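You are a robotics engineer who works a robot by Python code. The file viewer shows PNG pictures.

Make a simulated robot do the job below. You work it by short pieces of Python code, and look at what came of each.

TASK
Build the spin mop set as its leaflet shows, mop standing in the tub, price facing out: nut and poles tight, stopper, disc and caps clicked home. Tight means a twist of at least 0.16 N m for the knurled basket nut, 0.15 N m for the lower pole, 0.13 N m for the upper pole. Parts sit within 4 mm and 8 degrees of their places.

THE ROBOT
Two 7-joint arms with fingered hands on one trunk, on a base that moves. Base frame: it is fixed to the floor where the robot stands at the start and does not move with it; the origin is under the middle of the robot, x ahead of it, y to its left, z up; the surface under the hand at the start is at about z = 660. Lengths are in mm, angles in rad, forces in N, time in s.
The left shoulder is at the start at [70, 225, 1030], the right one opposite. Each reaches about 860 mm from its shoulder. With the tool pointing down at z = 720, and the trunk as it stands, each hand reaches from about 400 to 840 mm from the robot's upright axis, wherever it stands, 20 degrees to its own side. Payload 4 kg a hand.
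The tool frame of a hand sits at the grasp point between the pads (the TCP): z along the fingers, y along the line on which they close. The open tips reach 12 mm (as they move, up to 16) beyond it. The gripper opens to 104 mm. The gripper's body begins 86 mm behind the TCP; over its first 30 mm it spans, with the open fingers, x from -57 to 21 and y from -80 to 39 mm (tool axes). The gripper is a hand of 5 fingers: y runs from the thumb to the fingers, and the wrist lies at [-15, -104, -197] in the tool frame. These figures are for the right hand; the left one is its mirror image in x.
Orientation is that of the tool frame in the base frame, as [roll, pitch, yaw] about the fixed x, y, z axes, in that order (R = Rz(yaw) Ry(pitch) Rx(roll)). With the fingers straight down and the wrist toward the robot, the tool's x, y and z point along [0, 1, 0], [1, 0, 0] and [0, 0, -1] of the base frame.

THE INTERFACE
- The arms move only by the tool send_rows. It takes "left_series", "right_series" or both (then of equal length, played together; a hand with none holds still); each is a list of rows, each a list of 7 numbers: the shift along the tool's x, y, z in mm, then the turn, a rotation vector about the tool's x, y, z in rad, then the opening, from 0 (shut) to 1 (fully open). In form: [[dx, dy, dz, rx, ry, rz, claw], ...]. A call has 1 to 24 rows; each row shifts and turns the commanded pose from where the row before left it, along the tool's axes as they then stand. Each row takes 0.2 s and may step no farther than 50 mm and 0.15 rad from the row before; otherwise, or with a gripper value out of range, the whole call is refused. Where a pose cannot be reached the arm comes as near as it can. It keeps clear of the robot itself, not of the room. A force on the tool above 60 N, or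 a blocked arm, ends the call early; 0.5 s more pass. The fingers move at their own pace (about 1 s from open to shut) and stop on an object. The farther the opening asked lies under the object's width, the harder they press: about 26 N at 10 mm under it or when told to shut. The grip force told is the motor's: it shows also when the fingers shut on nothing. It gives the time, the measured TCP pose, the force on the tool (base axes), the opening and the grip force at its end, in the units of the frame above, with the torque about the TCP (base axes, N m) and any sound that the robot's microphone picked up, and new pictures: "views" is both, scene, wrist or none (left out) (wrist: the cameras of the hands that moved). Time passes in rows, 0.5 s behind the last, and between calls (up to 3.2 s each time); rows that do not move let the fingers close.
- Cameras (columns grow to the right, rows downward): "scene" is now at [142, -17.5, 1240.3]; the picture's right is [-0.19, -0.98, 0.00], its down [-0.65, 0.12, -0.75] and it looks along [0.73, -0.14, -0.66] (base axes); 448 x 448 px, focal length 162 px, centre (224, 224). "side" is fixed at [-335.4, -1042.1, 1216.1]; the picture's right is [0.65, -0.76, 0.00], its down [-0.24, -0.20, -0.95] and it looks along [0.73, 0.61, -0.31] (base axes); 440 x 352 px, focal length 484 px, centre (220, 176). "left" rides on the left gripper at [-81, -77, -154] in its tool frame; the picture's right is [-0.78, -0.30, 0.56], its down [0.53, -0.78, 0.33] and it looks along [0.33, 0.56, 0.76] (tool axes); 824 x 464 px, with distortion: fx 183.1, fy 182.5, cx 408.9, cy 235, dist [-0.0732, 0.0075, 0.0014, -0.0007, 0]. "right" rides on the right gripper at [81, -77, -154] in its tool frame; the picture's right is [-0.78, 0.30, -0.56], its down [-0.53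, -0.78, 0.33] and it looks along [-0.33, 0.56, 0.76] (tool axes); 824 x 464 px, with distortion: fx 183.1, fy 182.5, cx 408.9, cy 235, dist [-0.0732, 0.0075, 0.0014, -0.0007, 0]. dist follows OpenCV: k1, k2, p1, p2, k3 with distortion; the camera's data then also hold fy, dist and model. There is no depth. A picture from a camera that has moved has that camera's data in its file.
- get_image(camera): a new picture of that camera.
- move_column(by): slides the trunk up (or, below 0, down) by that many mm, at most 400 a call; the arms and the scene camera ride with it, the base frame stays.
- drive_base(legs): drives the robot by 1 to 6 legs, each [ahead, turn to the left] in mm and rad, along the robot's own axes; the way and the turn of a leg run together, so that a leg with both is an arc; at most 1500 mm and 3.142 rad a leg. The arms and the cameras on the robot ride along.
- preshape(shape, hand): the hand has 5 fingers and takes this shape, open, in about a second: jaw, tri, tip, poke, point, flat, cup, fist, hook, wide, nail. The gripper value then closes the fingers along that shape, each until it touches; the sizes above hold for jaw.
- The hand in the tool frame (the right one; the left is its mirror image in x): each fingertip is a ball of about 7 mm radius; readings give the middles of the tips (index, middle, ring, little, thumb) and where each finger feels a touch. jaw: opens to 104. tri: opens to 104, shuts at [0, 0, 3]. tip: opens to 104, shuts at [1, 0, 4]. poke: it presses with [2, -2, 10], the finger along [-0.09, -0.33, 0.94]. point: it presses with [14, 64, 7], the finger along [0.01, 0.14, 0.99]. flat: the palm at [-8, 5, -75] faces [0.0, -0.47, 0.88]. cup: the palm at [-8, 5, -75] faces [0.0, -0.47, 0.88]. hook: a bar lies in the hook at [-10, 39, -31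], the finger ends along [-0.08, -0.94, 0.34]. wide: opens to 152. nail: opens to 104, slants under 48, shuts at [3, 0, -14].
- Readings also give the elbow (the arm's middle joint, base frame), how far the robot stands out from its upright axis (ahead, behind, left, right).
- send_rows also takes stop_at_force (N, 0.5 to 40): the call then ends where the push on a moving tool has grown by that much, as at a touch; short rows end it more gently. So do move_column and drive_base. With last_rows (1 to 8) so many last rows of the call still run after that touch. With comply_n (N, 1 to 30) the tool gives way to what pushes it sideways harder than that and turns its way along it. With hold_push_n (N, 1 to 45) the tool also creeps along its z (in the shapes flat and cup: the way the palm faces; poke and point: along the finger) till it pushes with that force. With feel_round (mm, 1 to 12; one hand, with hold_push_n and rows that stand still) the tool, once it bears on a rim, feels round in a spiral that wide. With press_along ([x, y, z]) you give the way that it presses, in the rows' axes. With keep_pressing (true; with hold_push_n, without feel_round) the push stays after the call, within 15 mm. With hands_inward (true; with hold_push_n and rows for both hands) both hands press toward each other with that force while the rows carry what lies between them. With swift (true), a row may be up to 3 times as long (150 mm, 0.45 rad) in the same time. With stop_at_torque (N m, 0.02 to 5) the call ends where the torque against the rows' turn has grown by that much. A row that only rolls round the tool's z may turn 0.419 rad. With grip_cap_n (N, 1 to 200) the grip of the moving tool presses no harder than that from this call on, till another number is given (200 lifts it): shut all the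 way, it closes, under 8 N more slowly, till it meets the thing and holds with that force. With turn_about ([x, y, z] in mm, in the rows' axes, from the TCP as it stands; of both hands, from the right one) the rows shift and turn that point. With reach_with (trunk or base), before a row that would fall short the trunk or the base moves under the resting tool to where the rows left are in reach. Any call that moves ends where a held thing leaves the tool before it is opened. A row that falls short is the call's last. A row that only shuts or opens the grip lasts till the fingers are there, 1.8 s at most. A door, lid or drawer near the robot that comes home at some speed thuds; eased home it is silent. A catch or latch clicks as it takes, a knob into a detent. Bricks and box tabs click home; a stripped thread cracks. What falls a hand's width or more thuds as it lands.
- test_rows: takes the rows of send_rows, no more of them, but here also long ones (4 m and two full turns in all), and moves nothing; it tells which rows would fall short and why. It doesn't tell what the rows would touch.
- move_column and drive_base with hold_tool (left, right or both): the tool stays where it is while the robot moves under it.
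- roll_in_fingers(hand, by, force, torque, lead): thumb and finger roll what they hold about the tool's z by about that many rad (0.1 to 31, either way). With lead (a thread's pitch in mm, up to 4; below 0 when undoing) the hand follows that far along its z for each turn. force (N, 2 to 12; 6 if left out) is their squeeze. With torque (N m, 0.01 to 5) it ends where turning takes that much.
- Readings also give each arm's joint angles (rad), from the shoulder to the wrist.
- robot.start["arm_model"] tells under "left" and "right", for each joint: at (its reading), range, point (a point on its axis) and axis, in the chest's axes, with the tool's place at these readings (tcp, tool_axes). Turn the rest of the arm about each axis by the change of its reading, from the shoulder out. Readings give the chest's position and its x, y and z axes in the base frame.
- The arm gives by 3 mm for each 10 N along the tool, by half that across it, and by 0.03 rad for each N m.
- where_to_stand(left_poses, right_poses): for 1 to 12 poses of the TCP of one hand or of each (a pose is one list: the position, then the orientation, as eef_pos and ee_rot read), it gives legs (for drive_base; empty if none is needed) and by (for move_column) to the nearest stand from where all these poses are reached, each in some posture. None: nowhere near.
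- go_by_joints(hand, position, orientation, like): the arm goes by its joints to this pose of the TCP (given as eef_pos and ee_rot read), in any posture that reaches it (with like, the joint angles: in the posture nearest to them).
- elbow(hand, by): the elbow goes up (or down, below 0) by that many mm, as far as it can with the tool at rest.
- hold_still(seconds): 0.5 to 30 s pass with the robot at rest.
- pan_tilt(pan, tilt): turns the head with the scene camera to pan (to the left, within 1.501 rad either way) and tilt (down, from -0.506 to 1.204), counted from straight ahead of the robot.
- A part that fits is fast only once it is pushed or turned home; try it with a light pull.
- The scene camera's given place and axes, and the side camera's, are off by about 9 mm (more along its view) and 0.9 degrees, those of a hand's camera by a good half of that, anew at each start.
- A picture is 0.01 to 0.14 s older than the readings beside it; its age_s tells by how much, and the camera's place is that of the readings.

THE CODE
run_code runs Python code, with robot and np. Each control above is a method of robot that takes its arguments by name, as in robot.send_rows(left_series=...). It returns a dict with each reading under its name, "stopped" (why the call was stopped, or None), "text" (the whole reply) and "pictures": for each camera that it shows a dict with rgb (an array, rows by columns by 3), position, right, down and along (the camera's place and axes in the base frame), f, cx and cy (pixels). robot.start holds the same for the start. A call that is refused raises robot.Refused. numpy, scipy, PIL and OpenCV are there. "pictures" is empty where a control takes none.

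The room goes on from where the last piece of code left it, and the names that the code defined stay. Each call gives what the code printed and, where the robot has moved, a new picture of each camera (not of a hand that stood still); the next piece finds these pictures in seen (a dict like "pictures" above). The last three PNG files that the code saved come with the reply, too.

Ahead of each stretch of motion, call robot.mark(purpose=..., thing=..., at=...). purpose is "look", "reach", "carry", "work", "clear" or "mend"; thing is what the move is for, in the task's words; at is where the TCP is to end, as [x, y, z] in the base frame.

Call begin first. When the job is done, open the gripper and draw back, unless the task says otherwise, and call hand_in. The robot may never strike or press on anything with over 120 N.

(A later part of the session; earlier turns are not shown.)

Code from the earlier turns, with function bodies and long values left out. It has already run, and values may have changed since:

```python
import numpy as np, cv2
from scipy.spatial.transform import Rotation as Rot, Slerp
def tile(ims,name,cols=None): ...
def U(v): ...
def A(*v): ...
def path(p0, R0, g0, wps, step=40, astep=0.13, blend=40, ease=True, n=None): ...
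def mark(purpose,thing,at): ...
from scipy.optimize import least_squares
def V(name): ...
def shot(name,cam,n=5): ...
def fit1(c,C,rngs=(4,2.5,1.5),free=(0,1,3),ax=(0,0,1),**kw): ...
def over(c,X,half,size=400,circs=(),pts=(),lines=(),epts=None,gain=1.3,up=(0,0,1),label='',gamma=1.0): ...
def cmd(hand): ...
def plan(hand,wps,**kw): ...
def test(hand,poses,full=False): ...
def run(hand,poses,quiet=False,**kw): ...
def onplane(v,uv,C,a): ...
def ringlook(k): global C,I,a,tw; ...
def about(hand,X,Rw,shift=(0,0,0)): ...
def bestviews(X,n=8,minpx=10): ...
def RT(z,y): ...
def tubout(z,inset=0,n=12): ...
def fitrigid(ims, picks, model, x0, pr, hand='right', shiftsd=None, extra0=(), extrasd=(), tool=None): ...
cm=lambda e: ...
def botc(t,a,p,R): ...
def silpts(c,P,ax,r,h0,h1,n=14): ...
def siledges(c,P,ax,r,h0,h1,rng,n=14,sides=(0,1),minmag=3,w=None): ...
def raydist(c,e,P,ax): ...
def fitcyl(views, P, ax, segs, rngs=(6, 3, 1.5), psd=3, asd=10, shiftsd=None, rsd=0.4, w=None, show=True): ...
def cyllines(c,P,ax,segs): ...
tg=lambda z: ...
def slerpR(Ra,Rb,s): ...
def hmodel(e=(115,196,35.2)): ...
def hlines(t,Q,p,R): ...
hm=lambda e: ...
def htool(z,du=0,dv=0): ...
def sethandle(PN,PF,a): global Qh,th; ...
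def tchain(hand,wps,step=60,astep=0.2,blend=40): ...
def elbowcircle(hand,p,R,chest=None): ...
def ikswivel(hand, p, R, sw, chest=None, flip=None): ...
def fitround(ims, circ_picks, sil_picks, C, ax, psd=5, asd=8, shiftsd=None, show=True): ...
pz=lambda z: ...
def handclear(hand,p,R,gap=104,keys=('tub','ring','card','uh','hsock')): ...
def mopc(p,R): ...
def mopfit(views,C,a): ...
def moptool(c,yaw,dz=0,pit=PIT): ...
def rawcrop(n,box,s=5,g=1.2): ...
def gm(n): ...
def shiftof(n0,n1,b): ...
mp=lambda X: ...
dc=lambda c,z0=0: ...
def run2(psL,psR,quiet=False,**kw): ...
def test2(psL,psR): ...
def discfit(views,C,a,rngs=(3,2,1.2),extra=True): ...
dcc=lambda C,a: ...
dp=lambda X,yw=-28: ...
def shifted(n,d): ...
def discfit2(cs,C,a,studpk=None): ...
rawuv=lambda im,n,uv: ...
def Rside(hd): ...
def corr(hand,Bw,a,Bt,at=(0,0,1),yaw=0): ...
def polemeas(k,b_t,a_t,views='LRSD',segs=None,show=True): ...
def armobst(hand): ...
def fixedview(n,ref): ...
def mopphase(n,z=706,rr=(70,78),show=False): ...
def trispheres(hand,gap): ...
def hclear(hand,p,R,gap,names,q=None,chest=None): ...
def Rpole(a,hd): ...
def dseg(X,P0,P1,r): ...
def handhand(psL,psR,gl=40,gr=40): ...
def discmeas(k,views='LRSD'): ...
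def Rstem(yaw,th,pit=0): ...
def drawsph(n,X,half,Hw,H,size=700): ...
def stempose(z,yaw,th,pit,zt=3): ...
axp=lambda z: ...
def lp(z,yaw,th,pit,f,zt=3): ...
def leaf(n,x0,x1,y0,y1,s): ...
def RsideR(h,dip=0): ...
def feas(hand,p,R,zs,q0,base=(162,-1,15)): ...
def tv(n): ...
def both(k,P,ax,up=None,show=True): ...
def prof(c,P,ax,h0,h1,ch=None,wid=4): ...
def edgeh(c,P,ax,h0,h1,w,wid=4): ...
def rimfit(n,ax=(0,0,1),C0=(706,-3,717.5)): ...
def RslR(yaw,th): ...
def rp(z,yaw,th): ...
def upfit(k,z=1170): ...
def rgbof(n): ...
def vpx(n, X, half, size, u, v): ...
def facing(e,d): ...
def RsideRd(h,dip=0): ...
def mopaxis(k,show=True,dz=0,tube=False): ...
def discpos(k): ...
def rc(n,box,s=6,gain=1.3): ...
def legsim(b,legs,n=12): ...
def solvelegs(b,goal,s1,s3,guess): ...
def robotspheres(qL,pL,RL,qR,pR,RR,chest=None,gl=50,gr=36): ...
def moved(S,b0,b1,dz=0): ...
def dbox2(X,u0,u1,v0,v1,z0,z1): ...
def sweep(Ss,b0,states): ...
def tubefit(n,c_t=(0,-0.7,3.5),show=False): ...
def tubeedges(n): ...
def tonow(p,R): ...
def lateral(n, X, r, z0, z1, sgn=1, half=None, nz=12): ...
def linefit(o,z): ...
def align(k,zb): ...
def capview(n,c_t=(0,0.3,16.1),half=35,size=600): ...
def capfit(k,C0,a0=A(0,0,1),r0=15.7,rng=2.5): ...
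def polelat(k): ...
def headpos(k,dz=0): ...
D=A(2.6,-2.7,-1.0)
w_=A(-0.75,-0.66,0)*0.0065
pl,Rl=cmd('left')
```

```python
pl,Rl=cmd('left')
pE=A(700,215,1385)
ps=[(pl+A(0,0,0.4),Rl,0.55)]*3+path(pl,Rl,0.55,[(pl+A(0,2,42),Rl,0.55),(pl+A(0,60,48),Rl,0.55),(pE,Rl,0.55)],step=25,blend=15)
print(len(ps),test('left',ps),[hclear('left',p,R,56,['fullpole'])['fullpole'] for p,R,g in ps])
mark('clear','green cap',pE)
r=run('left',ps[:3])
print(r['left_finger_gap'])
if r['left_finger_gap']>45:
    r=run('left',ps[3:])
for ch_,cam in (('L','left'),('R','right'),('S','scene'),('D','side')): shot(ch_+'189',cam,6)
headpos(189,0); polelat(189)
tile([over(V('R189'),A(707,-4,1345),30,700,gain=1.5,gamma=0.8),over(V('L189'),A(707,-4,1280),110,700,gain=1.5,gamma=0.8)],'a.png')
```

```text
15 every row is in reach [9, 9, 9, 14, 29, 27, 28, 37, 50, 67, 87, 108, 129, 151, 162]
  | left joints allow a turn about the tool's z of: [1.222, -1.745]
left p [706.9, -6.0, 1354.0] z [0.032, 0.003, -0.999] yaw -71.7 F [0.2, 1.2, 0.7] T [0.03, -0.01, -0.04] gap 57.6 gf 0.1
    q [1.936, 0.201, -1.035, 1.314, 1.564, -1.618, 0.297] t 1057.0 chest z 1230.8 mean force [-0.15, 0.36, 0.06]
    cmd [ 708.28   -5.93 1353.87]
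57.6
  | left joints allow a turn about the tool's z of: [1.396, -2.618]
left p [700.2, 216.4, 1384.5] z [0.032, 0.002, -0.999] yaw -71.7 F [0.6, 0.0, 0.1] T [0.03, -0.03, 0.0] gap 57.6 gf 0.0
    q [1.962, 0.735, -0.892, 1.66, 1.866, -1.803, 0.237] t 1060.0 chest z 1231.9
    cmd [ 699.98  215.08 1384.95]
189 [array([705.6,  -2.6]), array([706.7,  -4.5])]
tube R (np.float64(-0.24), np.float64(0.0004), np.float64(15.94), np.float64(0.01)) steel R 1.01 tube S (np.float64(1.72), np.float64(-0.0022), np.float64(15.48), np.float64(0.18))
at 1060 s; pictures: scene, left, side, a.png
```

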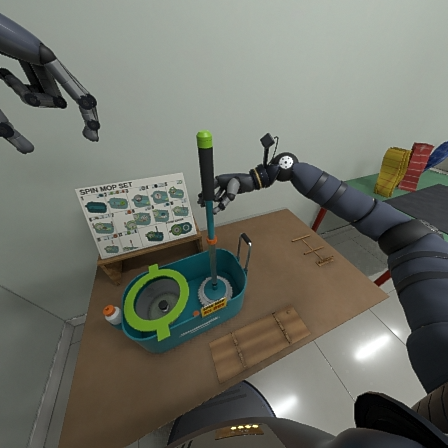

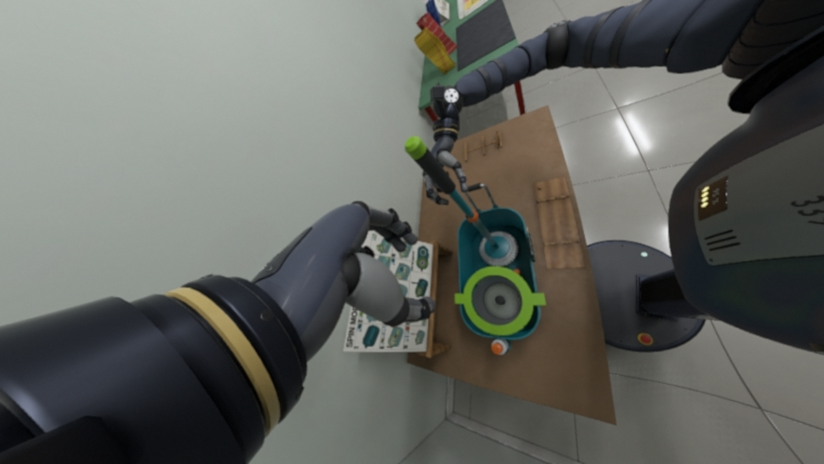

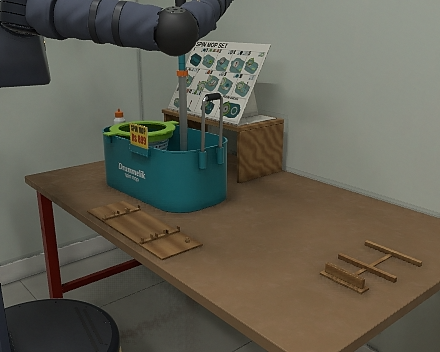

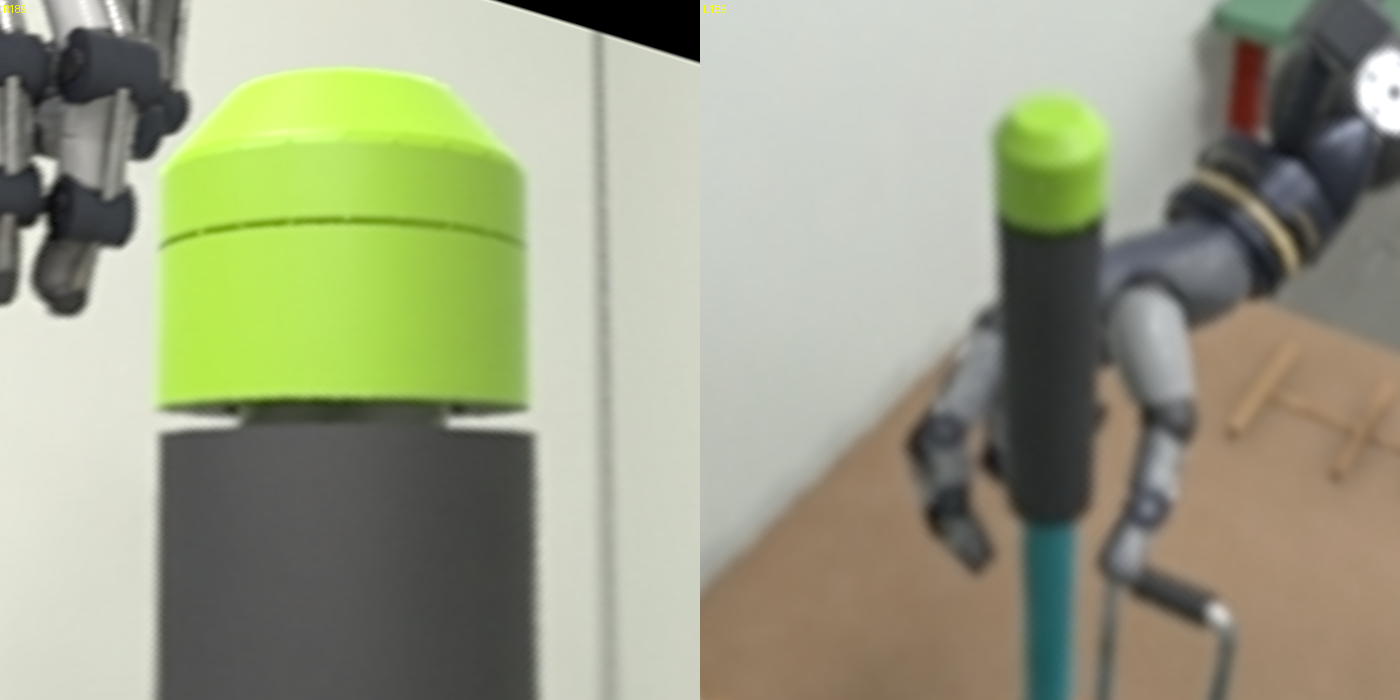

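```python
pr,Rr=cmd('right')
pE=pr-100*Rr[:,2]+A(-45,-75,0)
ps=plan('right',[(pr-35*Rr[:,2],Rr,0.40),(pr-90*Rr[:,2],Rr,0.5),(pE,Rr,0.55)],step=25,blend=20)
print(len(ps),test('right',ps),[hclear('right',p,R,40,['fullpole','uh']) for p,R,g in ps])
mark('clear','upper pole',pE)
r=run('right',ps)
for ch_,cam in (('L','left'),('R','right'),('S','scene'),('D','side')): shot(ch_+'190',cam,8)
rc('S190',(60,110,300,390),4,1.15).save('a.png')
rc('D190',(80,20,300,230),5,1.3).save('b.png')
tile([rc('L190',(400,120,580,380),4,1.3),rc('R190',(260,60,520,420),3,1.3)],'c.png')
```

```text
9 every row is in reach [{'fullpole': 7, 'uh': 172}, {'fullpole': 14, 'uh': 177}, {'fullpole': 24, 'uh': 185}, {'fullpole': 41, 'uh': 194}, {'fullpole': 57, 'uh': 200}, {'fullpole': 72, 'uh': 202}, {'fullpole': 90, 'uh': 206}, {'fullpole': 109, 'uh': 209}, {'fullpole': 119, 'uh': 210}]
  | right joints allow a turn about the tool's z of: [1.745, -1.222]
right p [685.8, -160.1, 1236.7] z [-0.224, 0.837, -0.498] yaw 15.0 F [-0.2, 0.0, -0.4] T [-0.02, -0.02, 0.01] gap 56.1 gf 0.1
    q [1.393, 0.911, -0.983, 1.311, 2.356, -1.377, 0.208] t 1062.3 chest z 1233.6
    cmd [ 685.64 -160.89 1237.31]
at 1062 s; pictures: scene, right, side, a.png, b.png, c.png
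```

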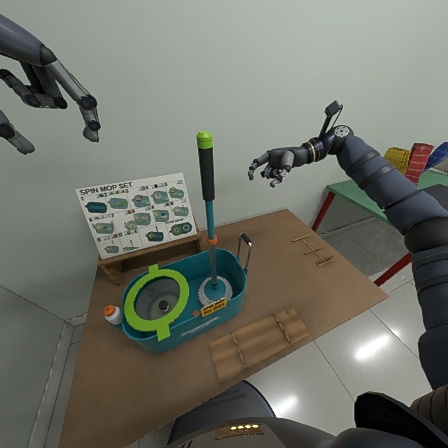

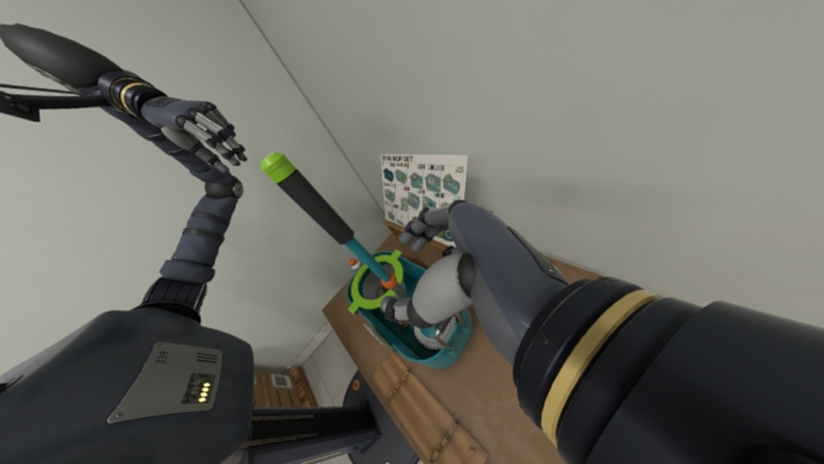

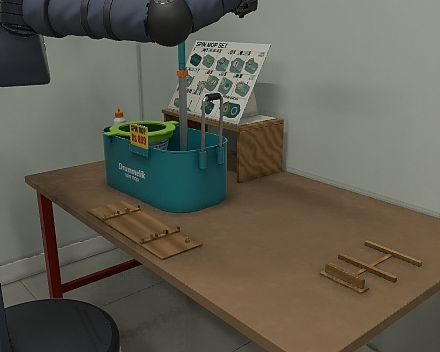

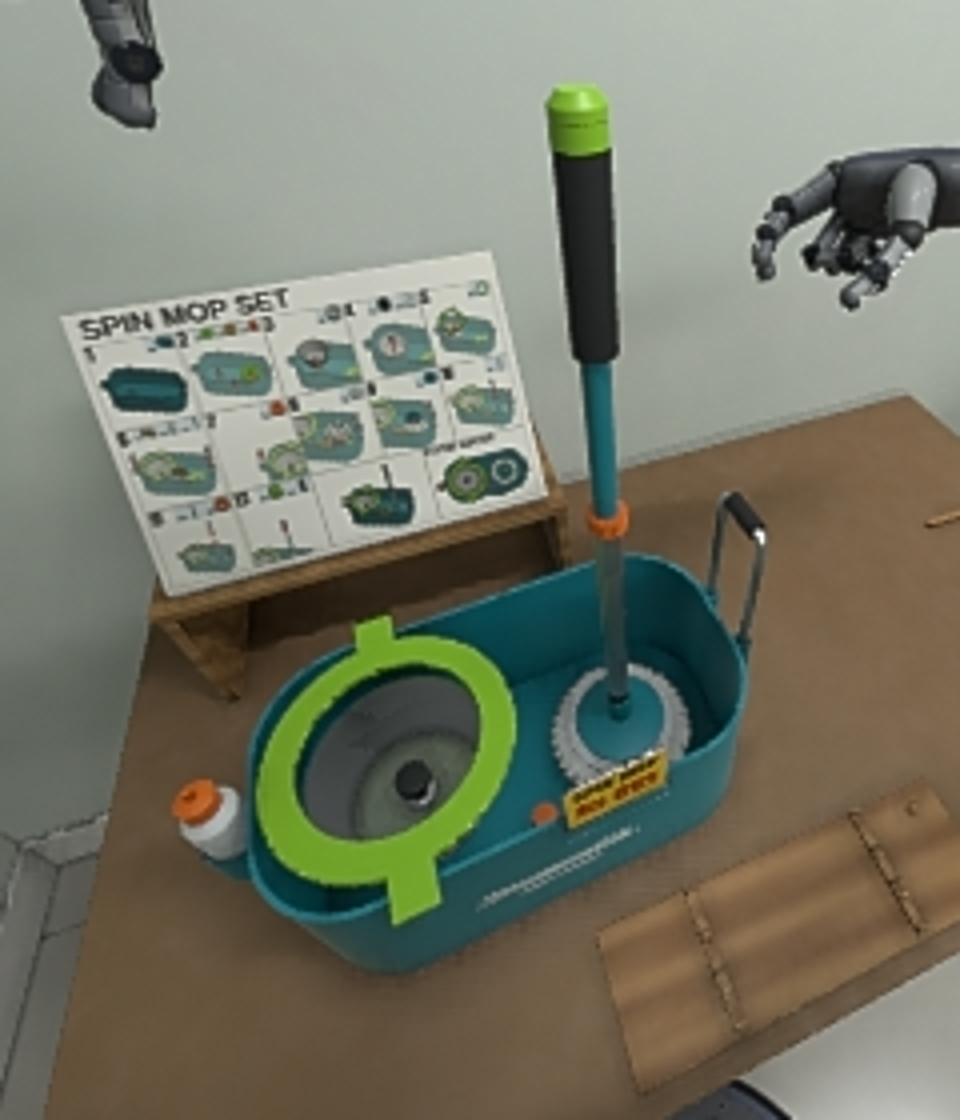

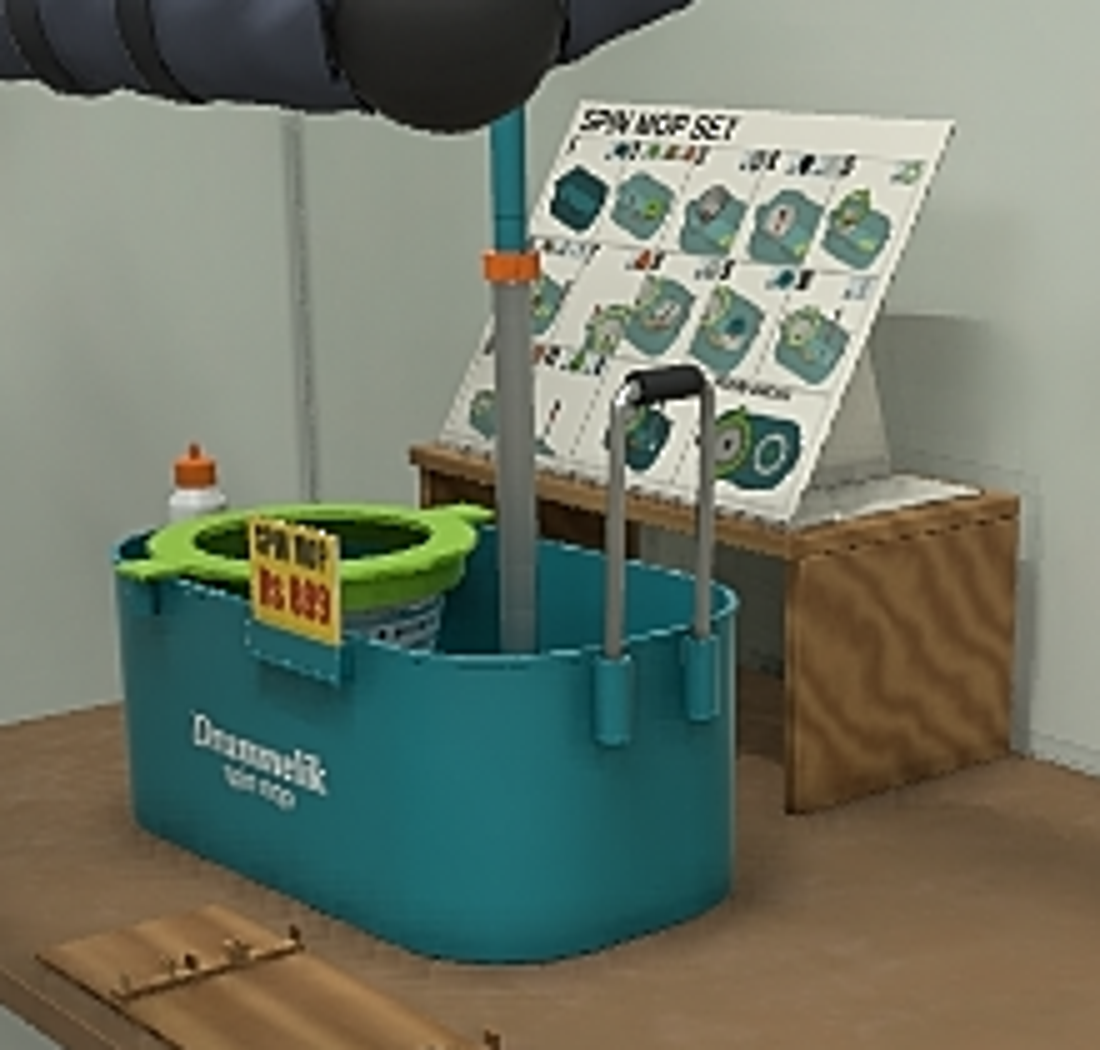

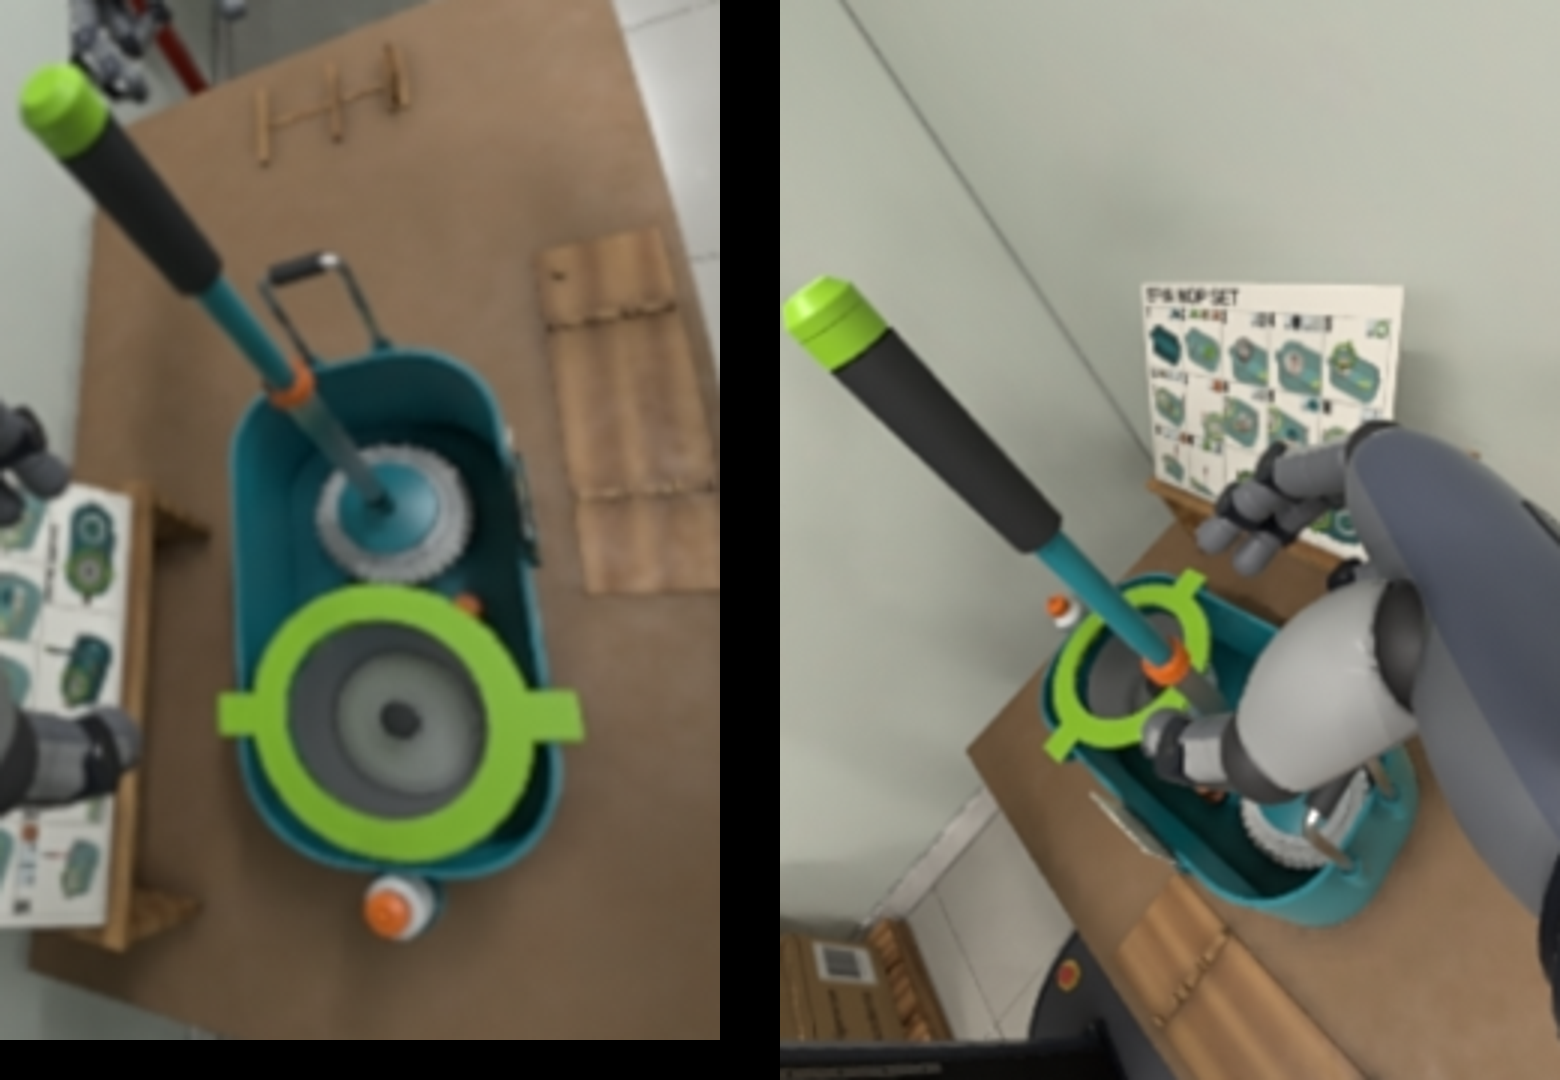

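```python
from scipy.ndimage import shift as ndshift, gaussian_filter
g0=V('D152')['rgb'].astype(float); g1=V('D190')['rgb'].astype(float); g2=V('D151')['rgb'].astype(float)
def sh(a,b,box):
    x0,y0,x1,y1=box; a=gaussian_filter(a,(0.6,0.6,0))[y0-4:y1+4,x0-4:x1+4]; b=gaussian_filter(b,(0.6,0.6,0))[y0-4:y1+4,x0-4:x1+4]
    f=lambda v:((ndshift(a,(v[1],v[0],0),order=3,mode='nearest')*v[2]+v[3]-b)[4:-4,4:-4]).ravel()
    return least_squares(f,[0.05,0.05,1,0],diff_step=1e-2).x[:2].round(2)
for nm_,box in dict(card=(129,124,149,150),ring=(106,120,180,142),bottle=(112,108,126,124),handle=(200,92,226,165),collar=(174,64,192,84),tub=(120,160,230,212),tray=(90,200,200,255),leaflet=(195,40,270,120)).items():
    print(nm_,sh(g2,g1,box),'px (3 mm per px)')
tile([rc('D151',(165,50,200,95),12,1.3),rc('D190',(165,50,200,95),12,1.3),over(V('R190'),A(707,-4,1062),30,540,gain=1.6,gamma=0.8)],'a.png',cols=3)
Qz,az=fitcyl(['R190','S190','L190'],A(707,-4,1170),A(0,0,1),{'S190':[(12,-400,-150),(10.2,-90,30),(15.7,55,160)],'R190':[(10.2,-90,30),(15.7,55,160)],'L190':[(10.2,-90,20),(15.7,55,160)]},rngs=(5,3,1.5),psd=4,asd=1.5)
print('tilt deg',np.degrees(np.arccos(az[2])))
print(np.round(fit1(V('L190'),[707,-3,696,80],free=(0,1),rngs=(4,3,2.5))[0],1),np.round(fit1(V('S190'),[707,-3,696,80],free=(0,1),rngs=(4,3,2.5))[0],1))
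```

```text
card [-0.01  0.01] px (3 mm per px)
ring [0.01 0.02] px (3 mm per px)
bottle [ 0.08 -0.03] px (3 mm per px)
handle [-0.02  0.02] px (3 mm per px)
collar [-0.08  0.12] px (3 mm per px)
tub [0.04 0.12] px (3 mm per px)
tray [-0.13  0.05] px (3 mm per px)
leaflet [-0.   -0.01] px (3 mm per px)
cyl [ 706.75   -3.12 1170.  ] [0.003, -0.007, 1.0] sd [0.69 1.2  0.09 0.06] shifts [[-0.2, 0.1, 0.0, -0.2], [-0.7, -1.4, -0.0, -0.3], [0.2, 0.1, -0.0, -0.8]] {('R190', 0): (27, 0.31), ('R190', 1): (28, 0.06), ('S190', 0): (28, 0.32), ('S190', 1): (28, 0.11), ('S190', 2): (28, 0.09), ('L190', 0): (28, 0.5), ('L190', 1): (28, 0.1)}
tilt deg 0.41843961786516
[707.3  -3.2 696.   80. ] [706.9  -4.3 696.   80. ]
at 1062 s; pictures: a.png
```

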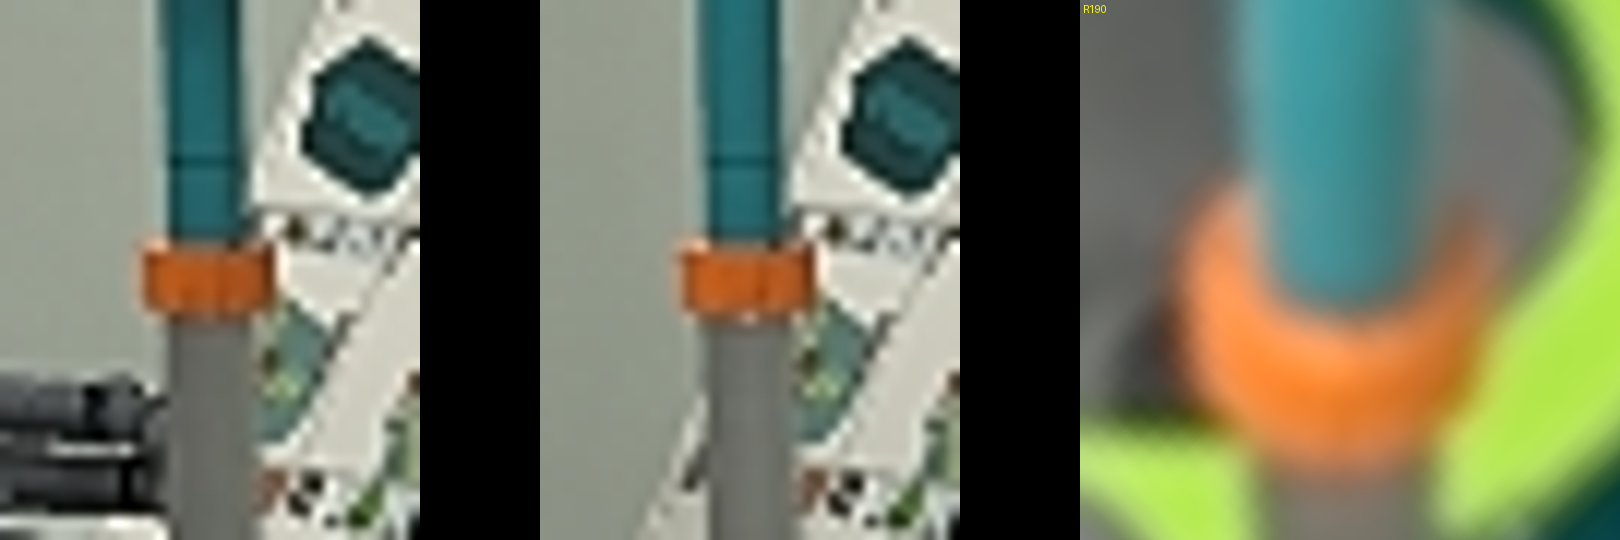

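Request:
hand_in()

```text
Handed in.
```

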